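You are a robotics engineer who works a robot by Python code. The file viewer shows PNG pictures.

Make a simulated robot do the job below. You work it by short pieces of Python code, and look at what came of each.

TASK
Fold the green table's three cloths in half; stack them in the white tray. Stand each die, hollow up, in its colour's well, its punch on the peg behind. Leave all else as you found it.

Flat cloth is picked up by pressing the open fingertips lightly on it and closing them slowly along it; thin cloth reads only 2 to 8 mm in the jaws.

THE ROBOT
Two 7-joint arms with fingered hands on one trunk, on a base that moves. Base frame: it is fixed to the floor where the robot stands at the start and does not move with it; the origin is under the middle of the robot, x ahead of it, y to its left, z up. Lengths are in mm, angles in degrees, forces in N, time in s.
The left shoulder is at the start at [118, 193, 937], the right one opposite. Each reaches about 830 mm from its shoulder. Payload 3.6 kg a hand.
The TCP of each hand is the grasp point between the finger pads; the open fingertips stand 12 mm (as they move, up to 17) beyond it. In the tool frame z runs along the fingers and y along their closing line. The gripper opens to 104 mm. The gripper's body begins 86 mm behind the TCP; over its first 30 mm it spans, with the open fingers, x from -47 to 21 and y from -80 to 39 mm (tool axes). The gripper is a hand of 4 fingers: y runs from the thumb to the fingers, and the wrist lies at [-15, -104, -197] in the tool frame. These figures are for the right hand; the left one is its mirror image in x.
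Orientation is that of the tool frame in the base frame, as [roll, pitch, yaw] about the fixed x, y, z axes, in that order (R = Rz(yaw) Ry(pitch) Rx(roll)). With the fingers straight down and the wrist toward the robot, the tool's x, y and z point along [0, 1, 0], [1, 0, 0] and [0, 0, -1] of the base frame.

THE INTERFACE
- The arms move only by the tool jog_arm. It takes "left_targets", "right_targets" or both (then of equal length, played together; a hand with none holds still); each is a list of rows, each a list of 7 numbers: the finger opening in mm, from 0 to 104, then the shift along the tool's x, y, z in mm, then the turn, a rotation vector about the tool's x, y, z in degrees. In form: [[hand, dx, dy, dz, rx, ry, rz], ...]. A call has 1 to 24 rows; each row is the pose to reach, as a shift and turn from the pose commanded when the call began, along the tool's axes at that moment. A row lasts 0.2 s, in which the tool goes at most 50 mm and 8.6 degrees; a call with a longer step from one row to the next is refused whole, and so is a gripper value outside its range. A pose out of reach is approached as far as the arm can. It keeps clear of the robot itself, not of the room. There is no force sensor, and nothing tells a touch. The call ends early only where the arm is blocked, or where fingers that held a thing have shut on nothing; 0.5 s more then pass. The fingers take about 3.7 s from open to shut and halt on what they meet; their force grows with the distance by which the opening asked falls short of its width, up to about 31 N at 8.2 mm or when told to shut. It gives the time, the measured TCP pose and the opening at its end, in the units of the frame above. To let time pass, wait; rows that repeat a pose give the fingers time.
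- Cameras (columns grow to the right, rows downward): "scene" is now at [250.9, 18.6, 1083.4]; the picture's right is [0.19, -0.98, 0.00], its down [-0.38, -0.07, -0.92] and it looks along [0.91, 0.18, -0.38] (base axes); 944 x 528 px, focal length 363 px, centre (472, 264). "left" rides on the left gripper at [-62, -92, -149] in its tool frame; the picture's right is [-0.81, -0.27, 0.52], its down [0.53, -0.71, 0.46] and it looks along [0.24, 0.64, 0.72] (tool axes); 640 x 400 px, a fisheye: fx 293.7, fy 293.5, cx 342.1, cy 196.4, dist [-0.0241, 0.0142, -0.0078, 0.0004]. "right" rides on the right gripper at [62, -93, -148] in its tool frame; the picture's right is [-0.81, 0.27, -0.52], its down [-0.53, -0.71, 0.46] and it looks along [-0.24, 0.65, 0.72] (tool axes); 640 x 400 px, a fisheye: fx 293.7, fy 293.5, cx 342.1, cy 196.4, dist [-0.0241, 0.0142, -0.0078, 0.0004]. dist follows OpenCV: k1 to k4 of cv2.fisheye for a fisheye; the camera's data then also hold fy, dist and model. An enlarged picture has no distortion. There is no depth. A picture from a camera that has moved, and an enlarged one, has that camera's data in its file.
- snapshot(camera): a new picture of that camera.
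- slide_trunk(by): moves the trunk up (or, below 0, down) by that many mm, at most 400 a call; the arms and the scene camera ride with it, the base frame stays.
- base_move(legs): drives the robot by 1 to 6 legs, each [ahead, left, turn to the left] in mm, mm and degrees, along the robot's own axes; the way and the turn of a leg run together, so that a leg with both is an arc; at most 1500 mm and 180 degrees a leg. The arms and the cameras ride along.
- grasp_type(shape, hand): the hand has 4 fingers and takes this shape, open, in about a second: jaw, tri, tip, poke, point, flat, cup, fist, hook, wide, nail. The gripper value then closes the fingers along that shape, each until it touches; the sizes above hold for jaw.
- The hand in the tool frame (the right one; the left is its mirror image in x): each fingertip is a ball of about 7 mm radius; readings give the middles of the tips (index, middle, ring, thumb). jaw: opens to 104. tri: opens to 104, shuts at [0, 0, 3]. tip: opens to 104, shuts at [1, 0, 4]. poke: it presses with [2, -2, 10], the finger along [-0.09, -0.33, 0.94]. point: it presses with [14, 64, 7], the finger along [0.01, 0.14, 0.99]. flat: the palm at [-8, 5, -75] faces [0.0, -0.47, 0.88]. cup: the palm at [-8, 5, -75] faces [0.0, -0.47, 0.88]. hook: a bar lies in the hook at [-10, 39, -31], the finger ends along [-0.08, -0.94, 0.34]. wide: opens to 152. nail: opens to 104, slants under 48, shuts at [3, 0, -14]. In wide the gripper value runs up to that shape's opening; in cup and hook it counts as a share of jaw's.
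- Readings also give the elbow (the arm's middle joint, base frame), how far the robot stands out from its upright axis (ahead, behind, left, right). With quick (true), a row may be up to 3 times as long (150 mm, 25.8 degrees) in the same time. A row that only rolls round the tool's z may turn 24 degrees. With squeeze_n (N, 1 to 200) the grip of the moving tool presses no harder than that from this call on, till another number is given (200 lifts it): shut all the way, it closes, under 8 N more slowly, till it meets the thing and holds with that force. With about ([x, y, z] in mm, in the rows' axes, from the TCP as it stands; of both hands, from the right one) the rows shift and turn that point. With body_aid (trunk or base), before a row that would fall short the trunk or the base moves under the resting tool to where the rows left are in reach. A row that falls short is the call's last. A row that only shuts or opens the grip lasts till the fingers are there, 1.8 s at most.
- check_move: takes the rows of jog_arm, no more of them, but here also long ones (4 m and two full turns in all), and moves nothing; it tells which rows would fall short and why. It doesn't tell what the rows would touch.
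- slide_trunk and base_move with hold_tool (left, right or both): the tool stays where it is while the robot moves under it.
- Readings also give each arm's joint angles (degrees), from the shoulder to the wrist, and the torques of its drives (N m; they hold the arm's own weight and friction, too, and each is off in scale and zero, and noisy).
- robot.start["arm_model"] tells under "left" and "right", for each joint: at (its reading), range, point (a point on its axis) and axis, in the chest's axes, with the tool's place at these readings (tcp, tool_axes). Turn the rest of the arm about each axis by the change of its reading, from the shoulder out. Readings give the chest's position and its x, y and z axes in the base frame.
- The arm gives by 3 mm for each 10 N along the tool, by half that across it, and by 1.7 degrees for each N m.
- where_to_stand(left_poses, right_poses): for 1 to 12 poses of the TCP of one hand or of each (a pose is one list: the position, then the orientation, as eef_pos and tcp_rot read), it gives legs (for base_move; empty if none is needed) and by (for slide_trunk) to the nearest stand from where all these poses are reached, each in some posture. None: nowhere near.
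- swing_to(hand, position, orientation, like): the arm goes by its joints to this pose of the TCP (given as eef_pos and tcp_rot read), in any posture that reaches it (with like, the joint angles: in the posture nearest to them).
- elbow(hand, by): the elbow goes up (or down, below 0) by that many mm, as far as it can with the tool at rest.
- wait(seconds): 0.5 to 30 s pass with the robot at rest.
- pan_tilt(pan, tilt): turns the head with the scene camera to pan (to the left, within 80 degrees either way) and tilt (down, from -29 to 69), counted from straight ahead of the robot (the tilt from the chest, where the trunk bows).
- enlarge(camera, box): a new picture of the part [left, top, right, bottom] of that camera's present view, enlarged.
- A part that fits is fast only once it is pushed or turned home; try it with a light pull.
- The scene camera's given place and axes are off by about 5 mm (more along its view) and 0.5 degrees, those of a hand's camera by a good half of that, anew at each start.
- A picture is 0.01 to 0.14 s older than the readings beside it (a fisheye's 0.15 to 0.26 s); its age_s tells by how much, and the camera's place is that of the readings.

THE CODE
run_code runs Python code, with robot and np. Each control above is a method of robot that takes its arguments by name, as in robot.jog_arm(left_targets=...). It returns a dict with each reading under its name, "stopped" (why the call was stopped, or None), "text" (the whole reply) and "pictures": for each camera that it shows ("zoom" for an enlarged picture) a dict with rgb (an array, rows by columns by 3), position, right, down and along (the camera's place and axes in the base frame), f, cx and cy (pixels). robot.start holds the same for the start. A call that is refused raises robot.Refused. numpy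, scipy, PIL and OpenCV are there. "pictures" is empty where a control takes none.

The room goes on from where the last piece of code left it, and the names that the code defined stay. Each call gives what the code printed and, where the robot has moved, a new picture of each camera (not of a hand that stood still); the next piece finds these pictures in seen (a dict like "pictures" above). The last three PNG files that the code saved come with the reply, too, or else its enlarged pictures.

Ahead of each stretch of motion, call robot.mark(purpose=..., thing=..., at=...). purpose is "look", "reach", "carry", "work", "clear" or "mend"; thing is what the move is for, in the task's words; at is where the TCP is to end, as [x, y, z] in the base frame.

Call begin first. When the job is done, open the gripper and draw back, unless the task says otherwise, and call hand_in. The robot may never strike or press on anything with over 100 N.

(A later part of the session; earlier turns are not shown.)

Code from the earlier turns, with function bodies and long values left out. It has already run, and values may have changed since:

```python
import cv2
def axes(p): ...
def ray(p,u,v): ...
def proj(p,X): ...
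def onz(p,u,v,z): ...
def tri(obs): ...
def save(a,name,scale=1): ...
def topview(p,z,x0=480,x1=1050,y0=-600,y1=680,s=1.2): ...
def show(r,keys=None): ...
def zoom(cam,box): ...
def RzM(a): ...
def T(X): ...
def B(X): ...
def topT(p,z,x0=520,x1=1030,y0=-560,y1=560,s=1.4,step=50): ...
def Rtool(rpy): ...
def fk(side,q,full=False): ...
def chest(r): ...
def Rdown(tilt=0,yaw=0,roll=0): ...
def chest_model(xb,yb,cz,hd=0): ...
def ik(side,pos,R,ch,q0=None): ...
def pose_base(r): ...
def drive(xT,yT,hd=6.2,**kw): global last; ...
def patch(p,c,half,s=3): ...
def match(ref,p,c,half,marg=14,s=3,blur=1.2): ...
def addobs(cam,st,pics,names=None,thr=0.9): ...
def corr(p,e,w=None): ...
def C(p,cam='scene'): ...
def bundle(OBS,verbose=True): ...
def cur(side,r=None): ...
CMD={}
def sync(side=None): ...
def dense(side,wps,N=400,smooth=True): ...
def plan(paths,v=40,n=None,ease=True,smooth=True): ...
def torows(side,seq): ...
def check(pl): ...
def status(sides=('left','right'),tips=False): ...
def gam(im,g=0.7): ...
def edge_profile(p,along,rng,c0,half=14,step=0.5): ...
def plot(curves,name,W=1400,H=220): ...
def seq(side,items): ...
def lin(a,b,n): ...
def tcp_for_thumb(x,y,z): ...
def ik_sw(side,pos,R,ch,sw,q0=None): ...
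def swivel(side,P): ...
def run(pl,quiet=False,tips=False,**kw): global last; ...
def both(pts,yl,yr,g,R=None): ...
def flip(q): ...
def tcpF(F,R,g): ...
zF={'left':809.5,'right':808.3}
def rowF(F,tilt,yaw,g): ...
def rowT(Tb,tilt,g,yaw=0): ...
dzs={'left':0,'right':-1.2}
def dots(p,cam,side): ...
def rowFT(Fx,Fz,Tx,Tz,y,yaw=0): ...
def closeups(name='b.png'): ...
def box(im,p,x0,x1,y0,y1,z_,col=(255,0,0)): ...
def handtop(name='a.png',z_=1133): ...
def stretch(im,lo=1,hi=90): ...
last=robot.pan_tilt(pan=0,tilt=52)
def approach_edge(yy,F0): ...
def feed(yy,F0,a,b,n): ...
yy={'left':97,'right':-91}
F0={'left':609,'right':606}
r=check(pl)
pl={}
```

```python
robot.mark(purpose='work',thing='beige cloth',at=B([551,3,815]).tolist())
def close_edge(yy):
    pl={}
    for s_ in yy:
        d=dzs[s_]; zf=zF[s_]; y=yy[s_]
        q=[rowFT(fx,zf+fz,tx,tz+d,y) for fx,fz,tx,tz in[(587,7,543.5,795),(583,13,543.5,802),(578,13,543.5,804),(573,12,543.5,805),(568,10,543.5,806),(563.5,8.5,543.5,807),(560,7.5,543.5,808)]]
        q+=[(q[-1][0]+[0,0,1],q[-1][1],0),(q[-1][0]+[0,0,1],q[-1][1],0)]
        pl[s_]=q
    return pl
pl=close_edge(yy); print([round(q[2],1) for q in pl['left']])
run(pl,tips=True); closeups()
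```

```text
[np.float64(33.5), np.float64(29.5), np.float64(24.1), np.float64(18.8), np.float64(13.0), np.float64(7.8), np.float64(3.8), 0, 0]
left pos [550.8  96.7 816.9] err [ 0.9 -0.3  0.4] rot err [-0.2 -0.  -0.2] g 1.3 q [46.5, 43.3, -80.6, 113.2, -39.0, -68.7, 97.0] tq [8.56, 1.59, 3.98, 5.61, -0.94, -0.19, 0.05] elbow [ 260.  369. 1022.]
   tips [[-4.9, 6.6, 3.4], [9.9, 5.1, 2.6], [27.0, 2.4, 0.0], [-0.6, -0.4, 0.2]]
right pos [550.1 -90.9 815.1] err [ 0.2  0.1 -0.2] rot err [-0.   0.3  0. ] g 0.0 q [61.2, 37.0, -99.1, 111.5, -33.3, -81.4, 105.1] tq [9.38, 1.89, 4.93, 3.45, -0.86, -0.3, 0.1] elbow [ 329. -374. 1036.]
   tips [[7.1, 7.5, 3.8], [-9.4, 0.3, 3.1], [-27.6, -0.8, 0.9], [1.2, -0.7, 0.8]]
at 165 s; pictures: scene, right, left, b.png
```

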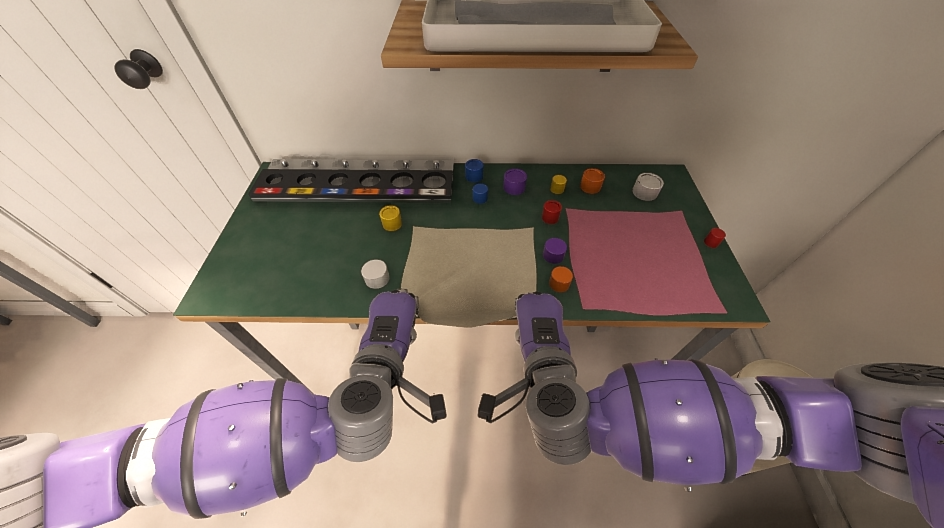

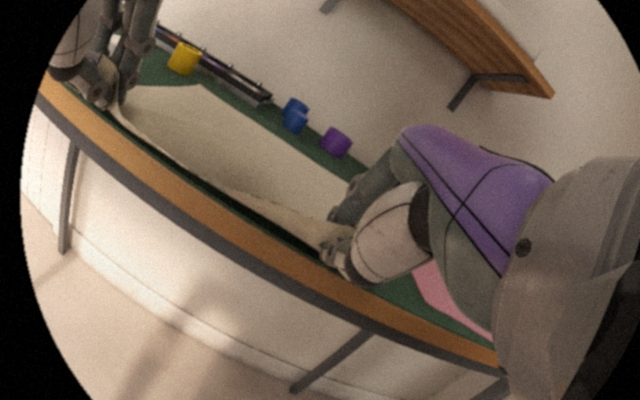

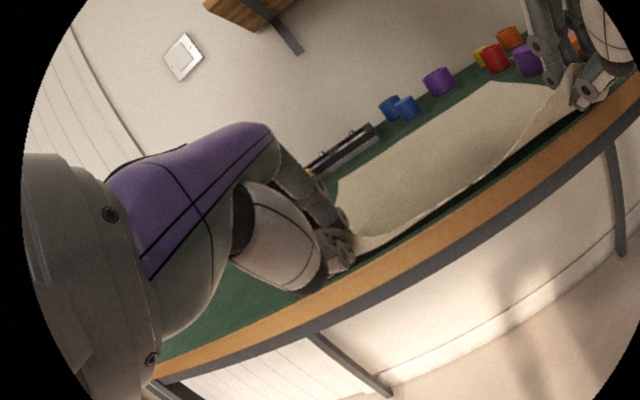

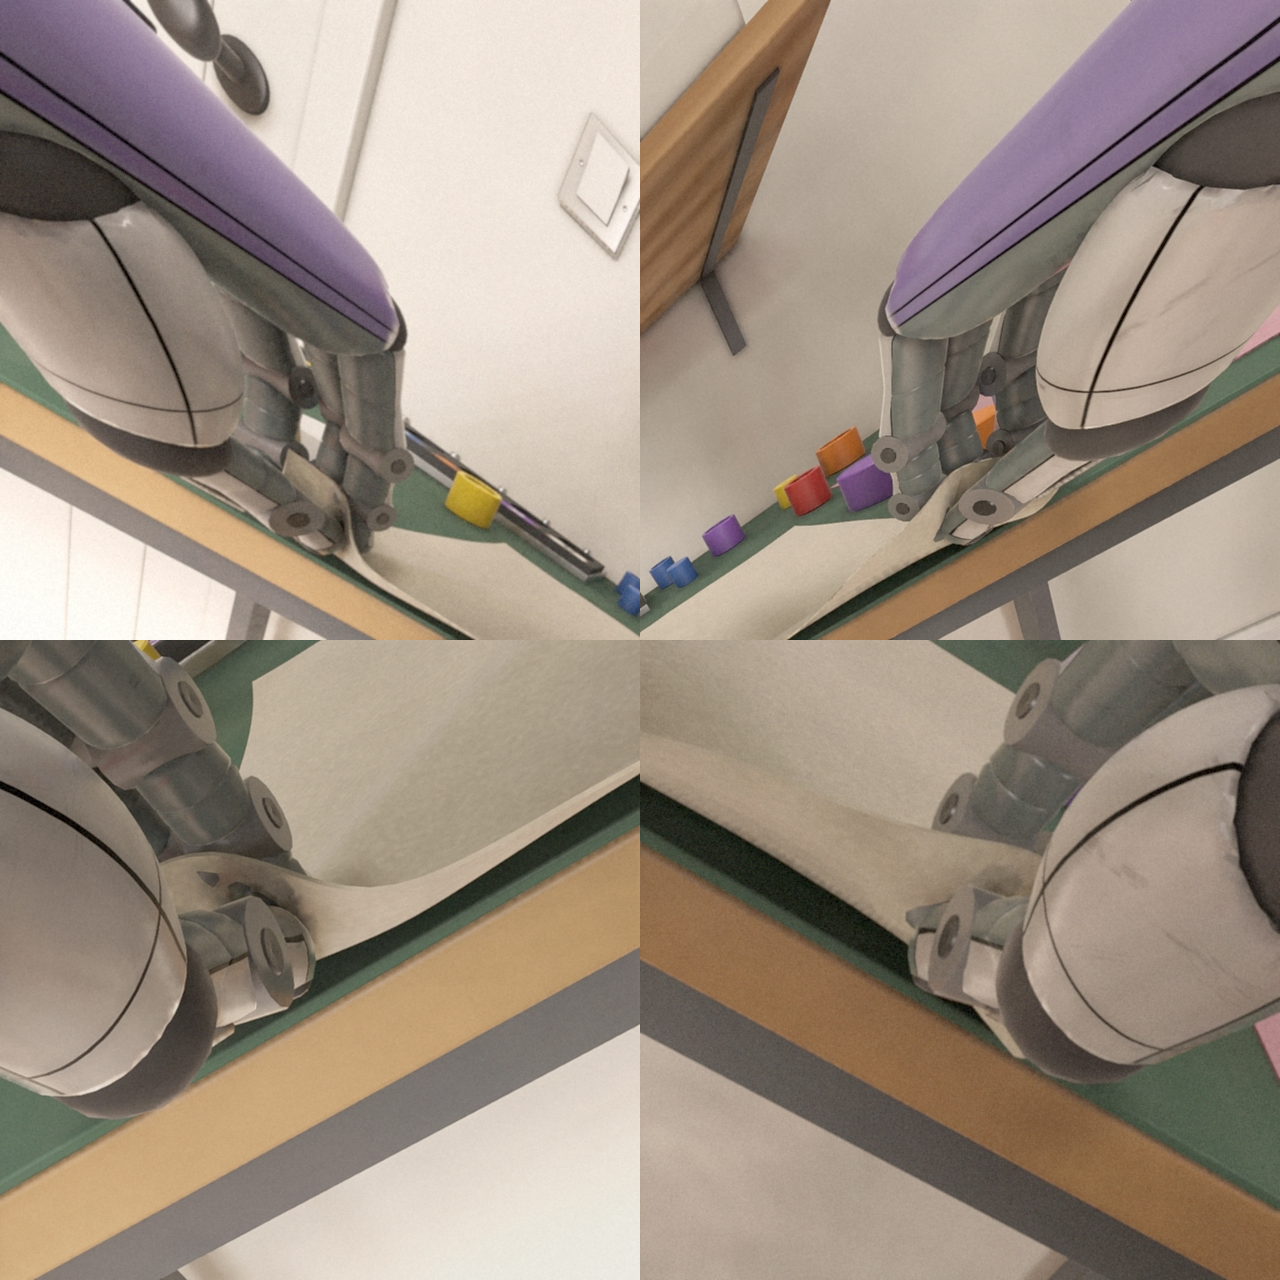

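```python
robot.mark(purpose='carry',thing='beige cloth',at=B([625,3,960]).tolist())
pl=plan({s_:([([572,yy[s_],860],Rdown(27)),([615,yy[s_],950],Rdown(24))],0) for s_ in yy},v=24)
run(pl,tips=True)
```

```text
left pos [615.4  96.7 950.7] err [ 0.4 -0.3  0.7] rot err [-0.  -0.1  0. ] g 0.0 q [65.4, 44.8, -70.1, 124.2, -1.9, -76.5, 76.1] tq [12.09, 0.88, 5.82, 4.33, -0.9, 0.18, 0.04] elbow [ 325.  377. 1078.]
   tips [[-7.9, 7.8, 4.8], [10.5, 0.7, 2.0], [26.9, -1.9, 0.6], [-2.4, 1.3, -0.5]]
right pos [615.3 -91.3 950.4] err [ 0.3 -0.3  0.4] rot err [-0.1 -0.3  0.1] g 0.0 q [79.9, 40.5, -87.5, 122.9, -0.4, -83.0, 88.5] tq [12.19, 1.71, 6.99, 2.59, -0.75, -0.01, 0.1] elbow [ 379. -388. 1112.]
   tips [[7.1, 7.5, 3.8], [-9.4, 0.3, 3.1], [-27.6, -0.8, 0.9], [1.2, -0.7, 0.8]]
at 167 s; pictures: scene, right, left
```

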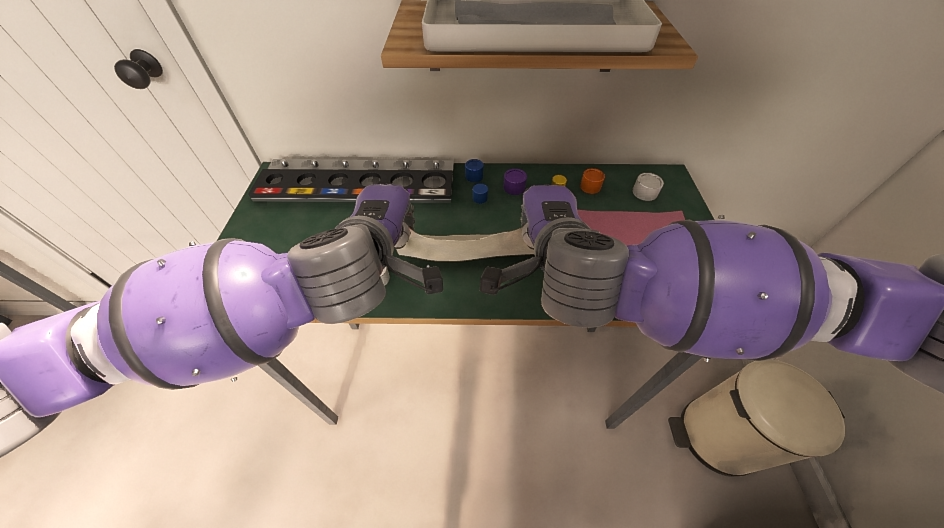

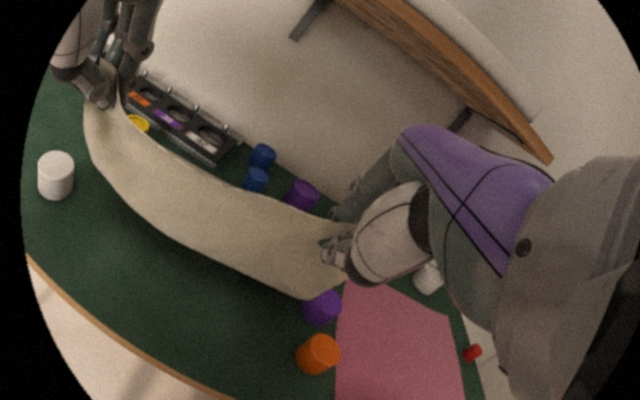

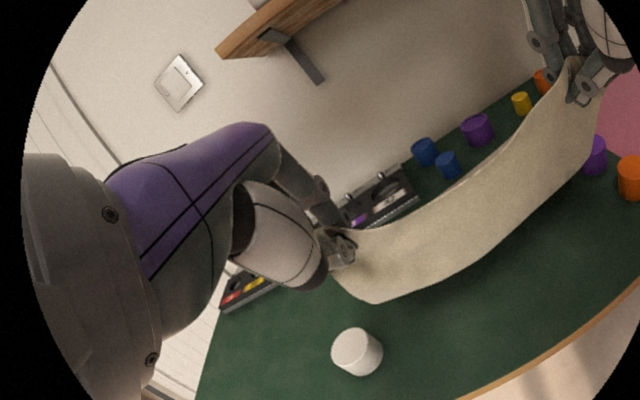

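```python
def to_tray(span,yb=-58):
    global last
    b=T(np.r_[pose_base(last)[:2],0]); yc=b[1]+(-95-yb)
    tgt={'left':yc+span/2,'right':yc-span/2}
    pl=plan({s_:([([640,0.6*CMD[s_][0][1]+0.4*tgt[s_],1110],Rdown(24)),([b[0]+548,tgt[s_],1428],Rdown(32))],0) for s_ in tgt},v=36)
    r=check(pl)
    if 'every row' in r['text'] and run(pl,tips=True):
        last=robot.pan_tilt(pan=-4,tilt=20)
        drive(230,yb); sync(); status(tips=True)
robot.mark(purpose='carry',thing='beige cloth',at=B([780,-95,1428]).tolist())
to_tray(188)
```

```text
check: every row is in reach
left fingertips at the last pose, as now bent (base frame): [[650.0, 102.0, 1428.0], [641.0, 119.0, 1427.0], [637.0, 135.0, 1428.0], [642.0, 106.0, 1429.0]]
right fingertips at the last pose, as now bent (base frame): [[668.0, -71.0, 1428.0], [664.0, -88.0, 1426.0], [664.0, -106.0, 1427.0], [661.0, -78.0, 1427.0]]
left pos [ 647.8   38.7 1428.6] err [-0.5  0.1  0.6] rot err [ 0.1 -0.3 -0.1] g 0.0 q [124.7, 18.5, -47.2, 97.0, 39.0, -106.1, 49.4] tq [14.79, -1.24, 4.8, 0.65, -0.88, 0.64, 0.09] elbow [ 438.  257. 1334.]
   tips [[-7.9, 7.8, 4.8], [10.5, 0.7, 2.0], [26.9, -1.9, 0.6], [-2.4, 1.3, -0.5]]
right pos [ 648.  -149.7 1428.5] err [-0.3 -0.2  0.5] rot err [ 0.2 -0.1  0.1] g 0.0 q [130.3, 36.5, -55.2, 101.8, 52.5, -97.6, 51.0] tq [12.51, -0.85, 5.79, -1.51, -0.82, 0.63, 0.18] elbow [ 403. -374. 1346.]
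   tips [[7.1, 7.5, 3.8], [-9.4, 0.3, 3.1], [-27.6, -0.8, 0.9], [1.2, -0.7, 0.8]]
base [240.28 -60.4 ] 6.1 None
left pos [ 780.9   -8.  1429.1] err [0. 0. 0.] rot err [0. 0. 0.] g 0.0 q [124.8, 18.4, -47.2, 96.5, 39.2, -106.2, 49.2] tq [14.87, -1.13, 4.67, 0.61, -0.8, 0.57, 0.07] elbow [ 575.  212. 1335.]
   tips [[-7.9, 7.8, 4.8], [10.5, 0.7, 2.0], [26.9, -1.9, 0.6], [-2.4, 1.3, -0.5]]
right pos [ 778.7 -195.8 1428.5] err [0. 0. 0.] rot err [0. 0. 0.] g 0.0 q [130.3, 36.4, -55.3, 101.6, 52.5, -97.7, 50.9] tq [12.62, -1.22, 5.71, -1.56, -0.74, 0.58, 0.15] elbow [ 532. -417. 1346.]
   tips [[7.1, 7.5, 3.8], [-9.4, 0.3, 3.1], [-27.6, -0.8, 0.9], [1.2, -0.7, 0.8]]
at 174 s; pictures: scene, right, left
```

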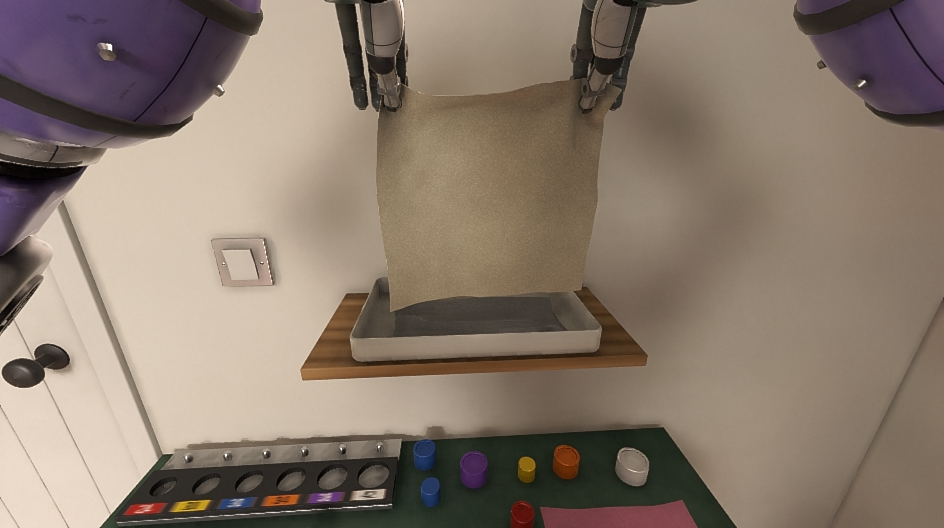

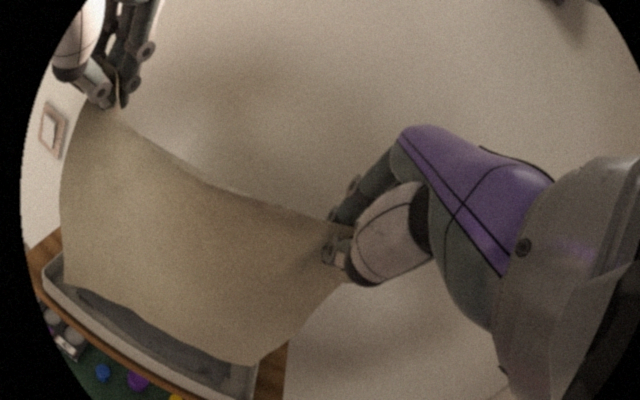

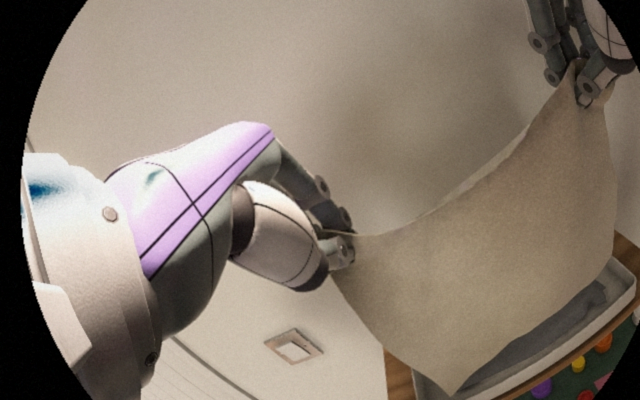

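```python
def snap(c): return robot.snapshot(camera=c)['pictures'][c]
Sc,Lp,Rp_=snap('scene'),snap('left'),snap('right')
z=zoom('scene',[330,50,660,380])
zl=zoom('left',[490,30,640,190]); zr=zoom('right',[50,50,200,190])
save(np.hstack([gam(zr['rgb']),gam(zl['rgb'])]),'b.png'); save(np.hstack([gam(Rp_['rgb']),gam(Lp['rgb'])]),'a.png',1.4); save(gam(z['rgb']),'c.png')
print(z['rgb'].shape,z['f'])
```

```text
(528, 944, 3) 580.9
at 177 s; pictures: b.png, a.png, c.png
```

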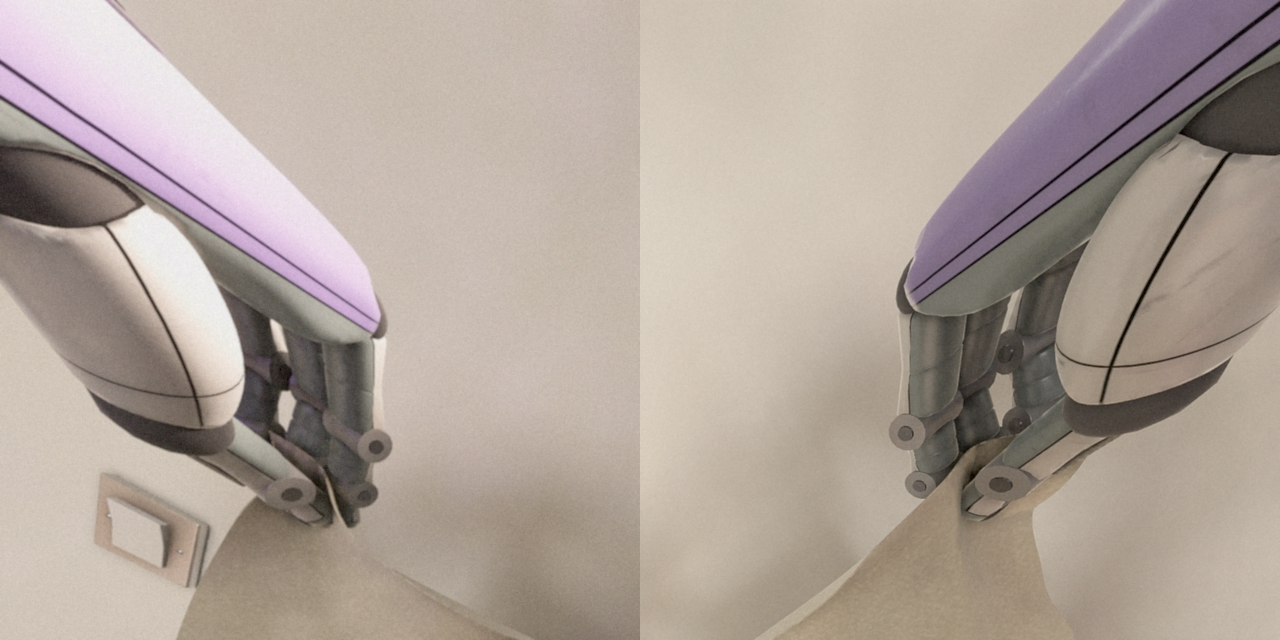

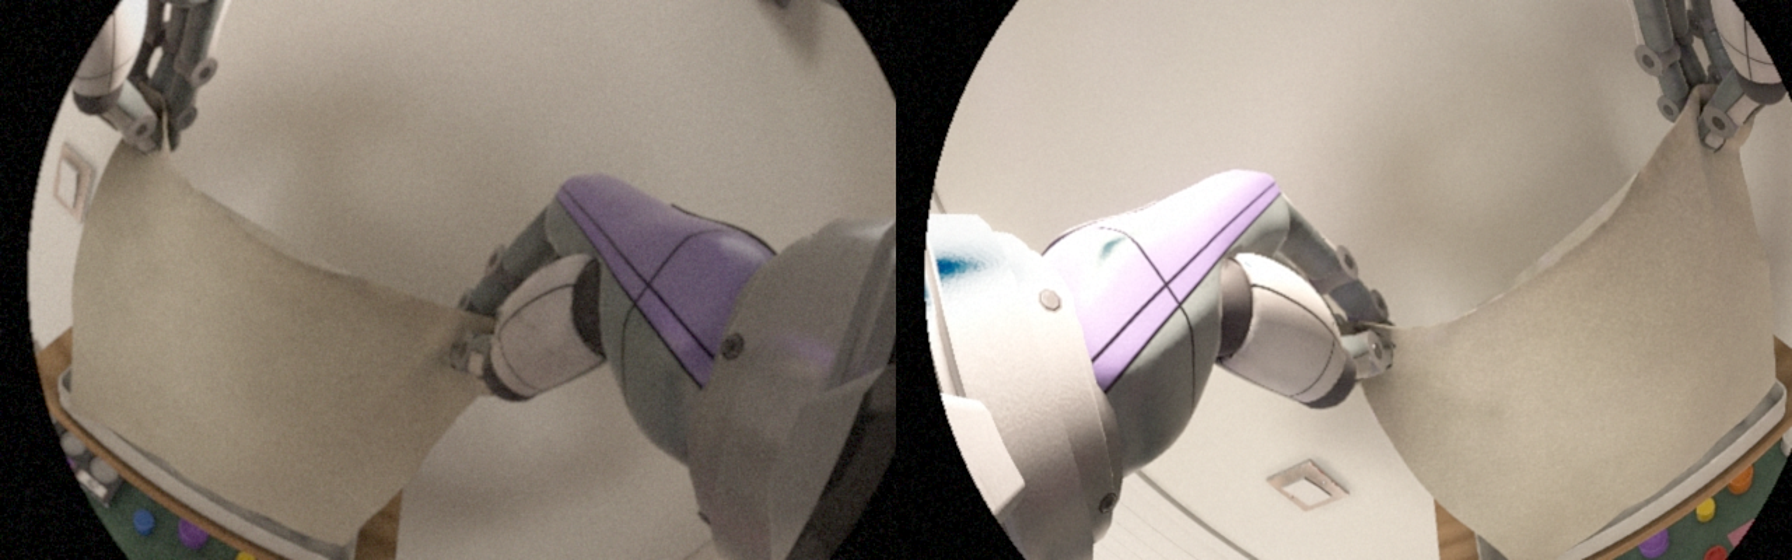

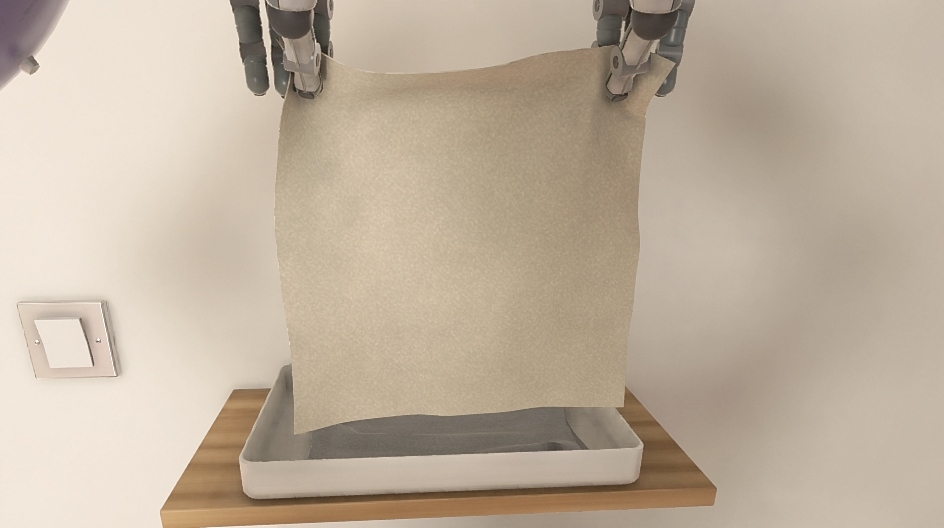

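```python
Sc,Lp,Rp_=snap('scene'),snap('left'),snap('right')
def beige_mask(p):
    a=cv2.GaussianBlur(p['rgb'].astype(np.float32),(0,0),1); return a
z=zoom('scene',[330,50,660,380]); zz=C(z); Lc=C(Lp,'left'); Rc=C(Rp_,'right')
def planeview(p,x,y0=-260,y1=70,z0=1150,z1=1470,s=1.8):
    zs=z1-np.arange(int((z1-z0)*s))/s; ys=y1-np.arange(int((y1-y0)*s))/s
    Z,Y=np.meshgrid(zs,ys,indexing='ij'); uv=proj(p,B(np.stack([np.full(Z.size,x),Y.ravel(),Z.ravel()],1))).astype(np.float32)
    im=np.ascontiguousarray(cv2.remap(p['rgb'],uv[:,0].reshape(Z.shape),uv[:,1].reshape(Z.shape),cv2.INTER_CUBIC))
    for v in range(z0,z1,25):
        cv2.putText(im,str(v),(2,int((z1-v)*s)+4),0,0.4,(255,255,0),1)
        for y in range(-250,y1,25): cv2.circle(im,(int((y1-y)*s),int((z1-v)*s)),1,(0,255,255),-1)
    for y in range(-250,y1,50): cv2.putText(im,str(y),(int((y1-y)*s)-12,14),0,0.4,(255,255,0),1)
    return im
save(np.hstack([gam(planeview(p,785)) for p in (zz,Lc,Rc)]),'a.png')
```

```text
at 177 s; pictures: a.png
```

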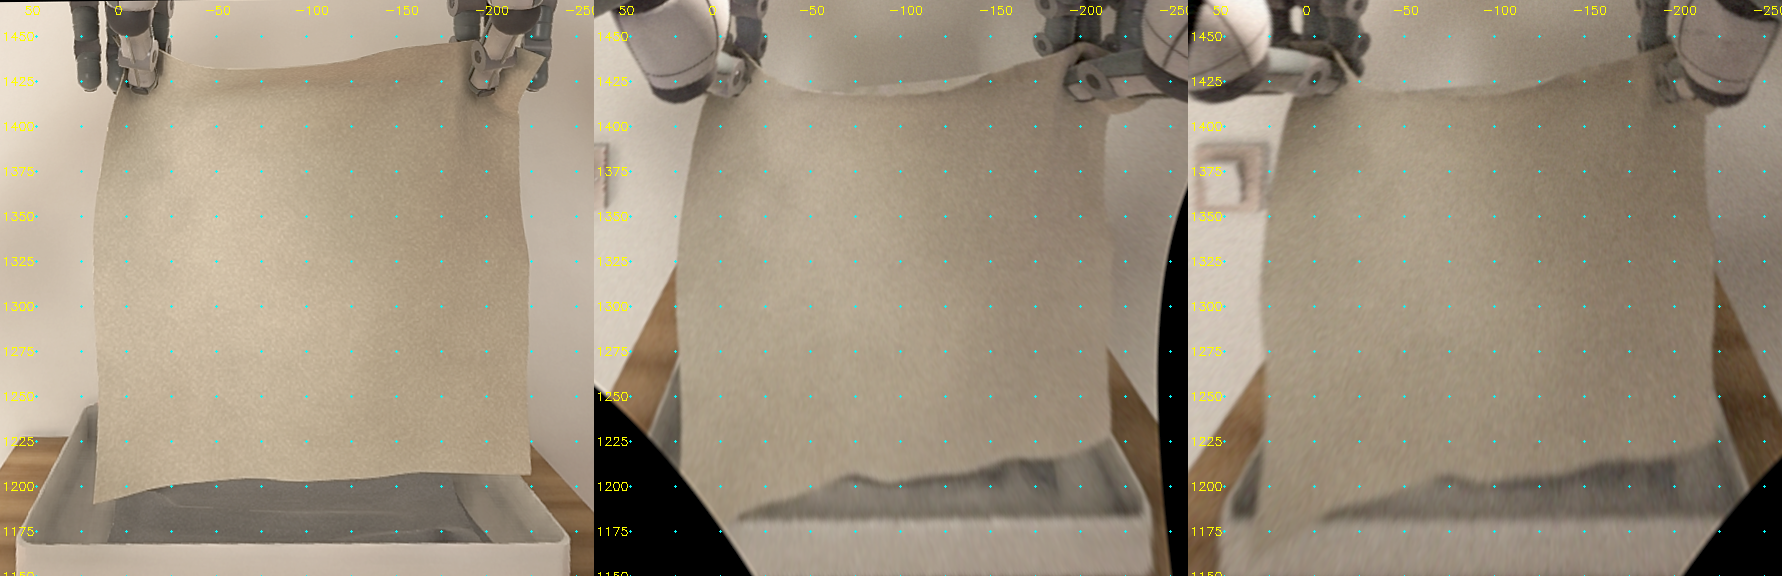

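```python
robot.mark(purpose='work',thing='beige cloth',at=B([862,-95,1157]).tolist())
yy={'left':0.0,'right':-189.5}; dl={'left':2,'right':-2}
W1=[(802,1394,32),(811,1364,31),(836,1344,30),(941,1240,24)]
pl=plan({s_:([([x,yy[s_],z_+dl[s_]],Rdown(t)) for x,z_,t in W1],0) for s_ in yy},v=18)
r=check(pl)
if 'every row' in r['text'] and run(pl,quiet=True):
    z=zoom('scene',[330,200,640,380]); a=gam(z['rgb'])
    W2=[(917,1220,12),(894,1200,2)]
    pl=plan({s_:([([x,yy[s_],z_+dl[s_]],Rdown(t)) for x,z_,t in W2],0) for s_ in yy},v=30)
    run(pl,tips=True); handtop(z_=1137); z=zoom('scene',[330,200,640,380]); save(np.vstack([a,gam(z['rgb'])]),'b.png')
```

```text
check: every row is in reach
left fingertips at the last pose, as now bent (base frame): [[945.0, 95.0, 1240.0], [937.0, 113.0, 1240.0], [933.0, 128.0, 1241.0], [937.0, 100.0, 1242.0]]
right fingertips at the last pose, as now bent (base frame): [[964.0, -79.0, 1237.0], [960.0, -97.0, 1235.0], [960.0, -115.0, 1237.0], [956.0, -86.0, 1236.0]]
left pos [ 895.5   -0.4 1201.4] err [ 1.5 -0.4 -0.6] rot err [-0.  -0.1 -0.2] g 0.0 q [108.8, 12.9, -53.5, 66.7, 44.3, -92.9, 39.0] tq [19.5, -1.67, 4.98, 3.25, -0.51, 0.48, 0.02] elbow [ 596.  182. 1250.]
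   tips [[-6.3, 10.0, 5.1], [10.9, -2.6, 0.3], [26.9, -1.9, 0.6], [-1.9, 4.0, -0.7]]
right pos [ 895.1 -190.  1197.1] err [ 1.1 -0.5 -0.9] rot err [0.1 0.2 0. ] g 0.0 q [113.0, 26.3, -64.1, 71.6, 57.2, -86.5, 38.8] tq [17.68, -0.24, 6.66, 0.39, -0.32, 0.47, 0.09] elbow [ 578. -366. 1267.]
   tips [[6.4, 8.1, 3.4], [-9.4, 0.3, 3.1], [-27.6, -0.8, 0.9], [1.7, -0.1, -0.6]]
at 184 s; pictures: scene, right, left, a.png, b.png
```

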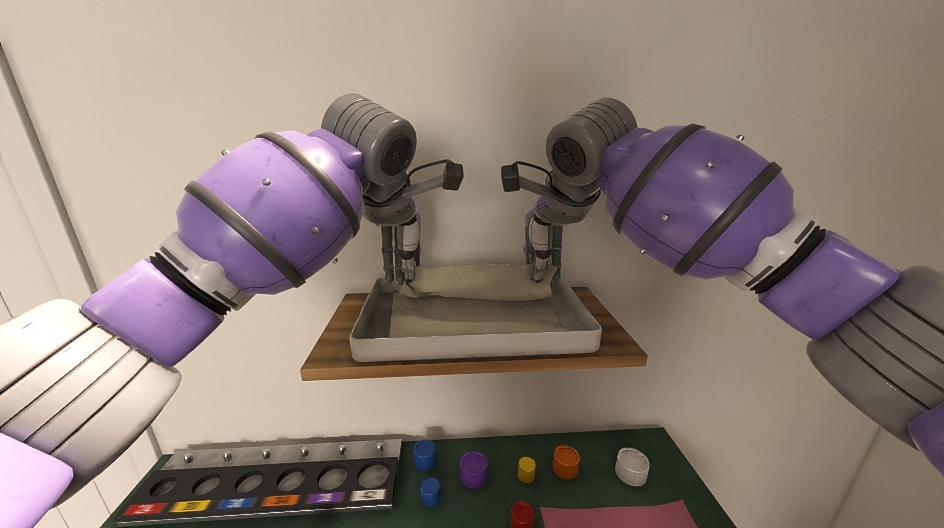

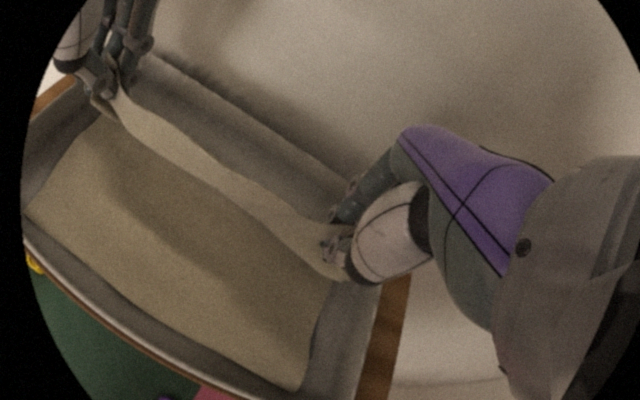

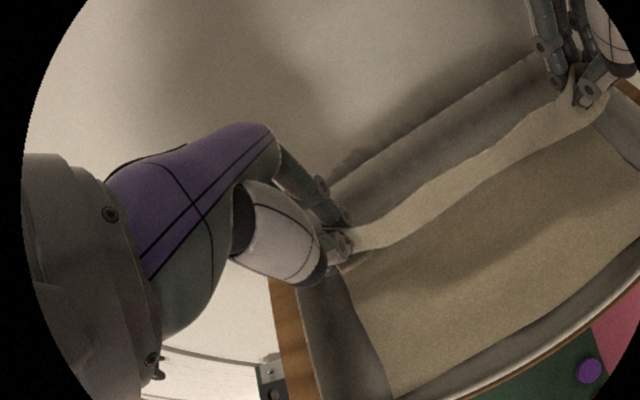

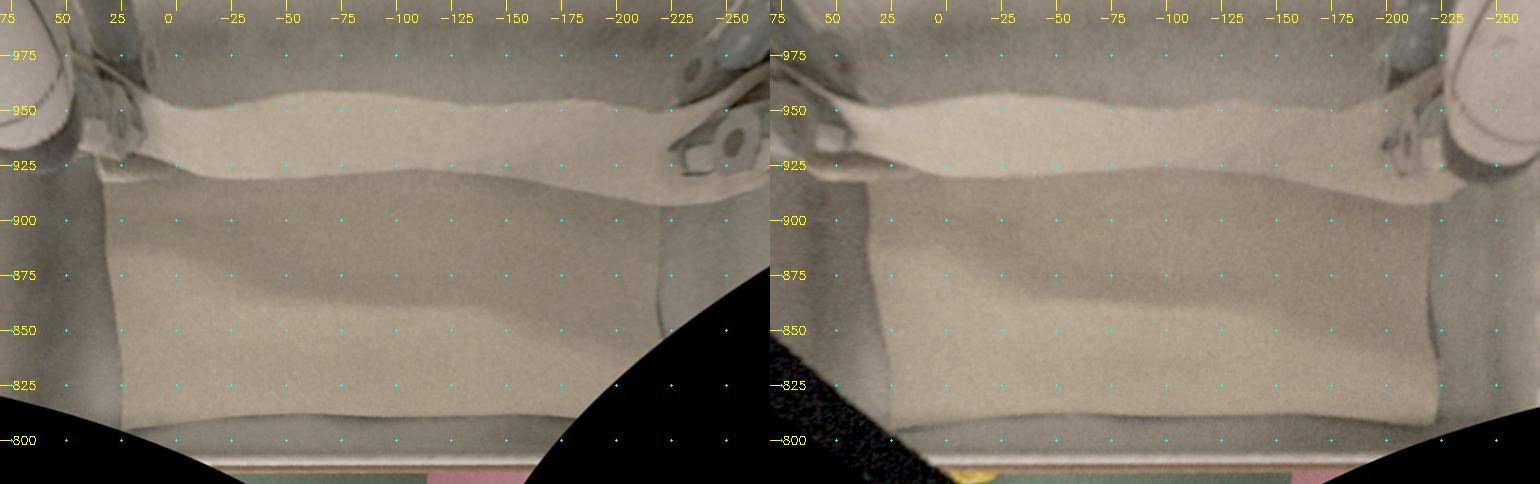

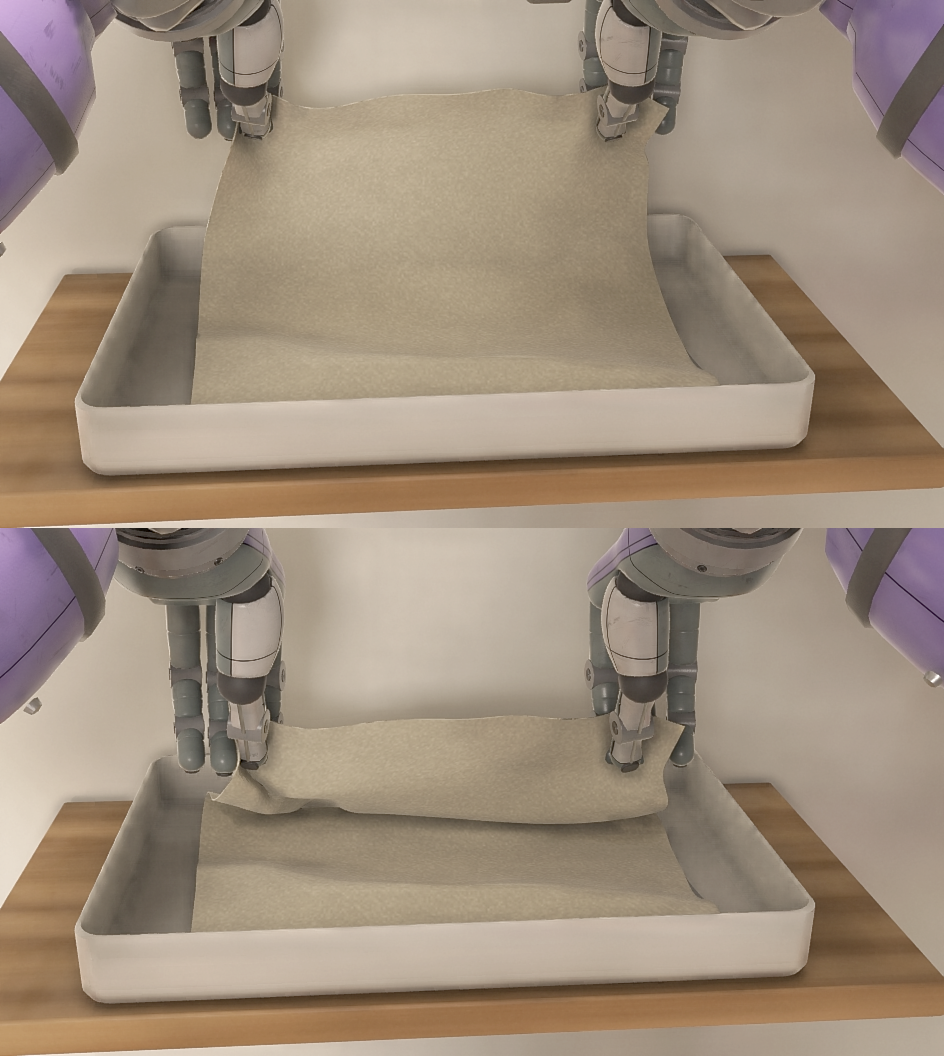

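```python
W_={'left':[(866,1195,4),(847,1176,5),(842,1161,5)],'right':[(868,1192,4),(851,1174,5),(847,1160,5)]}
pl=plan({s_:([([x,yy[s_],z_],Rdown(t)) for x,z_,t in W_[s_]],0) for s_ in yy},v=14)
run(pl,quiet=True); handtop('c.png',1140)
def release(yy):
    return {s_:[(CMD[s_][0],CMD[s_][1],14),(CMD[s_][0]+[-1,0,3],CMD[s_][1],26),(CMD[s_][0]+[-2,0,13],CMD[s_][1],34),(CMD[s_][0]+[-4,0,33],Rdown(2),40),(CMD[s_][0]+[-6,0,55],Rdown(-2),46)] for s_ in yy}
robot.mark(purpose='clear',thing='beige cloth',at=B([840,-95,1215]).tolist())
run(release(yy),tips=True); handtop(z_=1140); z=zoom('scene',[350,250,620,365]); save(gam(z['rgb']),'b.png')
```

```text
left pos [ 836.4    0.1 1215.9] err [ 0.4  0.1 -0.1] rot err [ 0.1  0.1 -0.1] g 43.9 q [108.4, 16.2, -51.3, 79.2, 48.8, -104.6, 44.7] tq [18.59, -1.57, 5.02, 2.96, -0.55, 0.35, 0.09] elbow [ 593.  199. 1249.]
   tips [[-5.7, 29.9, 3.6], [10.6, 30.2, 4.5], [28.3, 30.2, -0.8], [-0.4, -30.7, 3.7]]
right pos [ 841.3 -190.2 1214.3] err [ 0.3 -0.7 -0.7] rot err [ 0.2  0.3 -0.1] g 44.5 q [114.4, 30.3, -62.7, 81.8, 62.4, -95.7, 43.9] tq [17.01, -0.58, 6.94, 0.0, -0.42, 0.48, 0.04] elbow [ 568. -387. 1274.]
   tips [[5.9, 29.5, 3.9], [-11.3, 30.2, 4.7], [-27.9, 29.8, -0.2], [0.1, -30.0, 3.4]]
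at 188 s; pictures: scene, right, left, c.png, a.png, b.png
```

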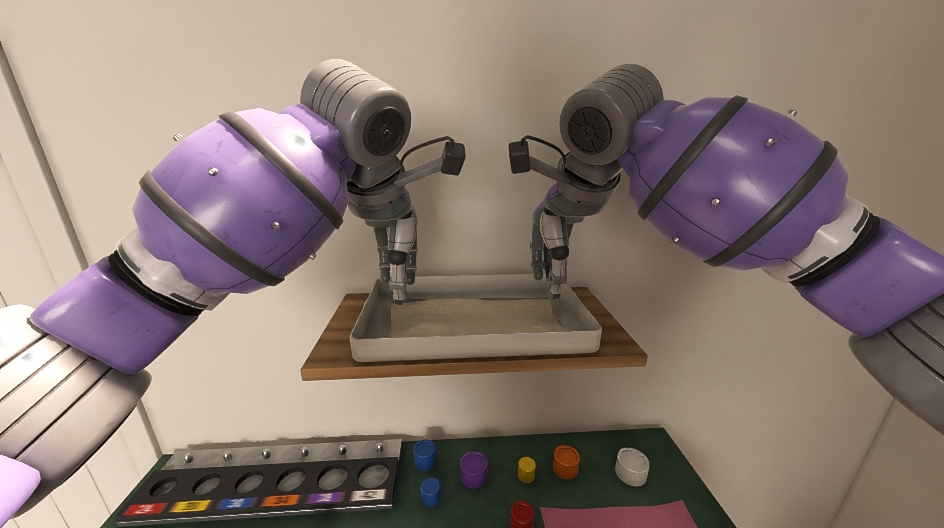

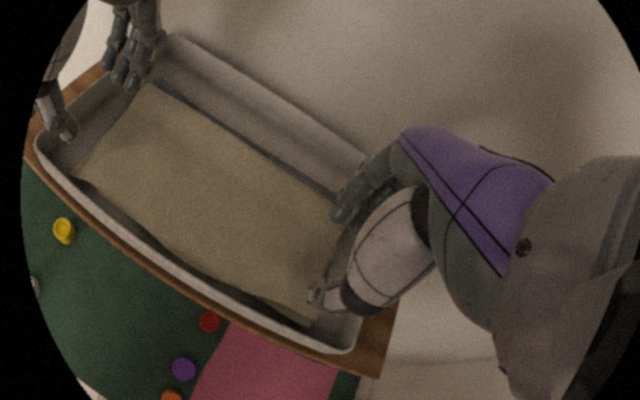

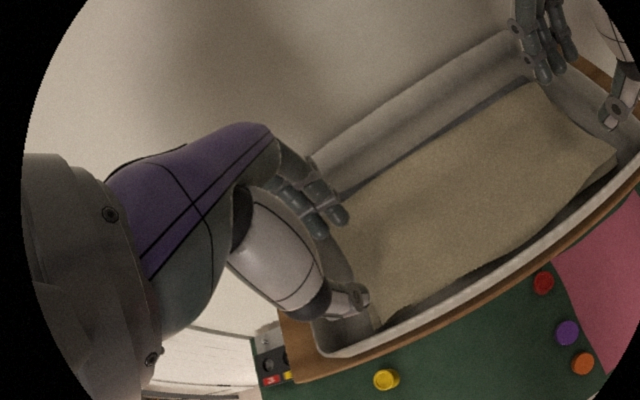

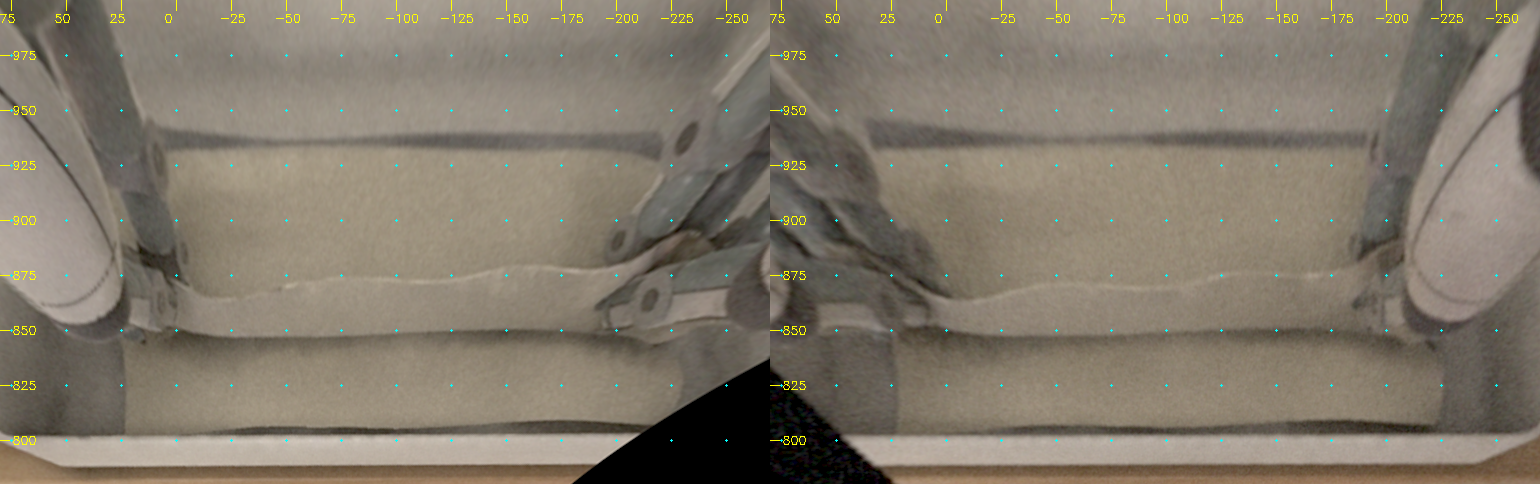

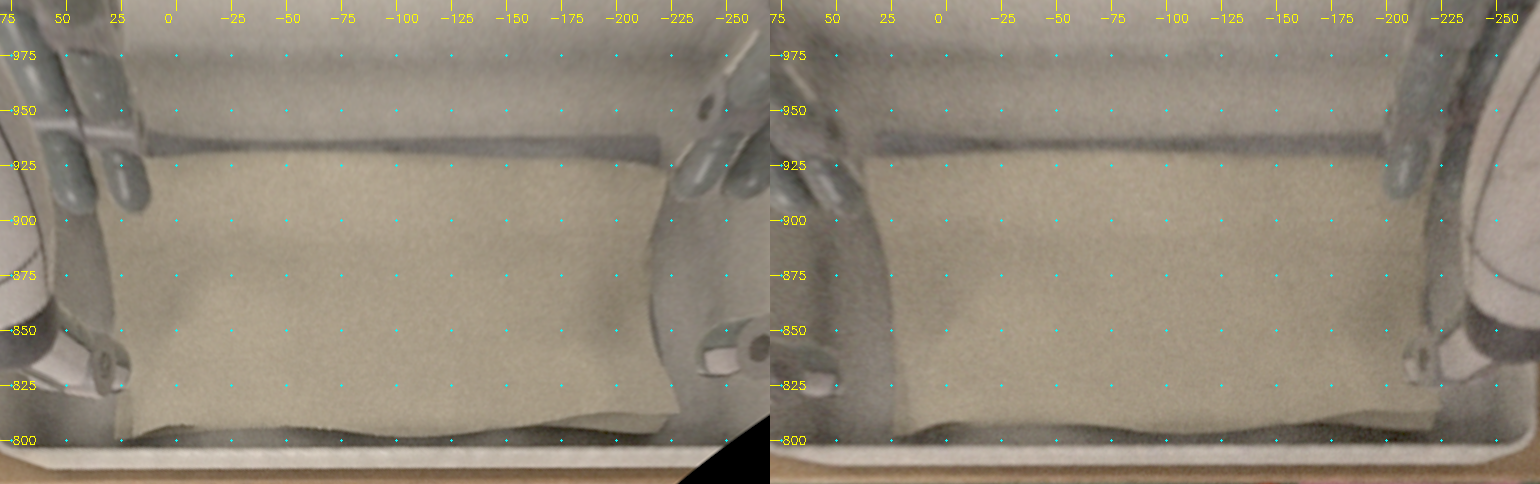

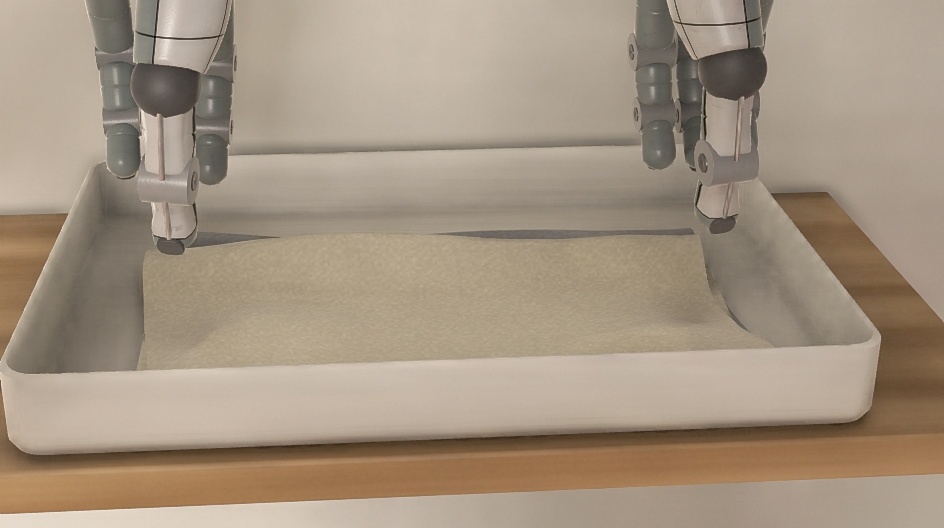

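```python
robot.mark(purpose='reach',thing='pink cloth',at=B([585,-322,800]).tolist())
drive(100,-275); last=robot.pan_tilt(pan=0,tilt=52); sync()
z=zoom('scene',[370,190,660,350])
save(topT(C(z),801,520,860,-530,-120,s=2.3,step=25),'a.png'); status()
```

```text
base [  98.08 -274.  ] 5.9 None
left pos [ 694.3 -215.6 1215.7] err [0. 0. 0.] rot err [0. 0. 0.] g 44.2 q [108.3, 16.2, -51.3, 79.3, 48.7, -104.5, 44.8] tq [18.22, -1.55, 5.37, 2.7, -0.46, 0.42, 0.05] elbow [ 451.  -15. 1249.]
right pos [ 698.5 -405.4 1214.8] err [0. 0. 0.] rot err [0. 0. 0.] g 44.9 q [114.4, 30.3, -62.7, 81.8, 62.3, -95.6, 44.0] tq [16.31, -0.02, 6.9, 0.36, -0.34, 0.43, 0.12] elbow [ 424. -600. 1275.]
at 192 s; pictures: scene, right, left, a.png
```

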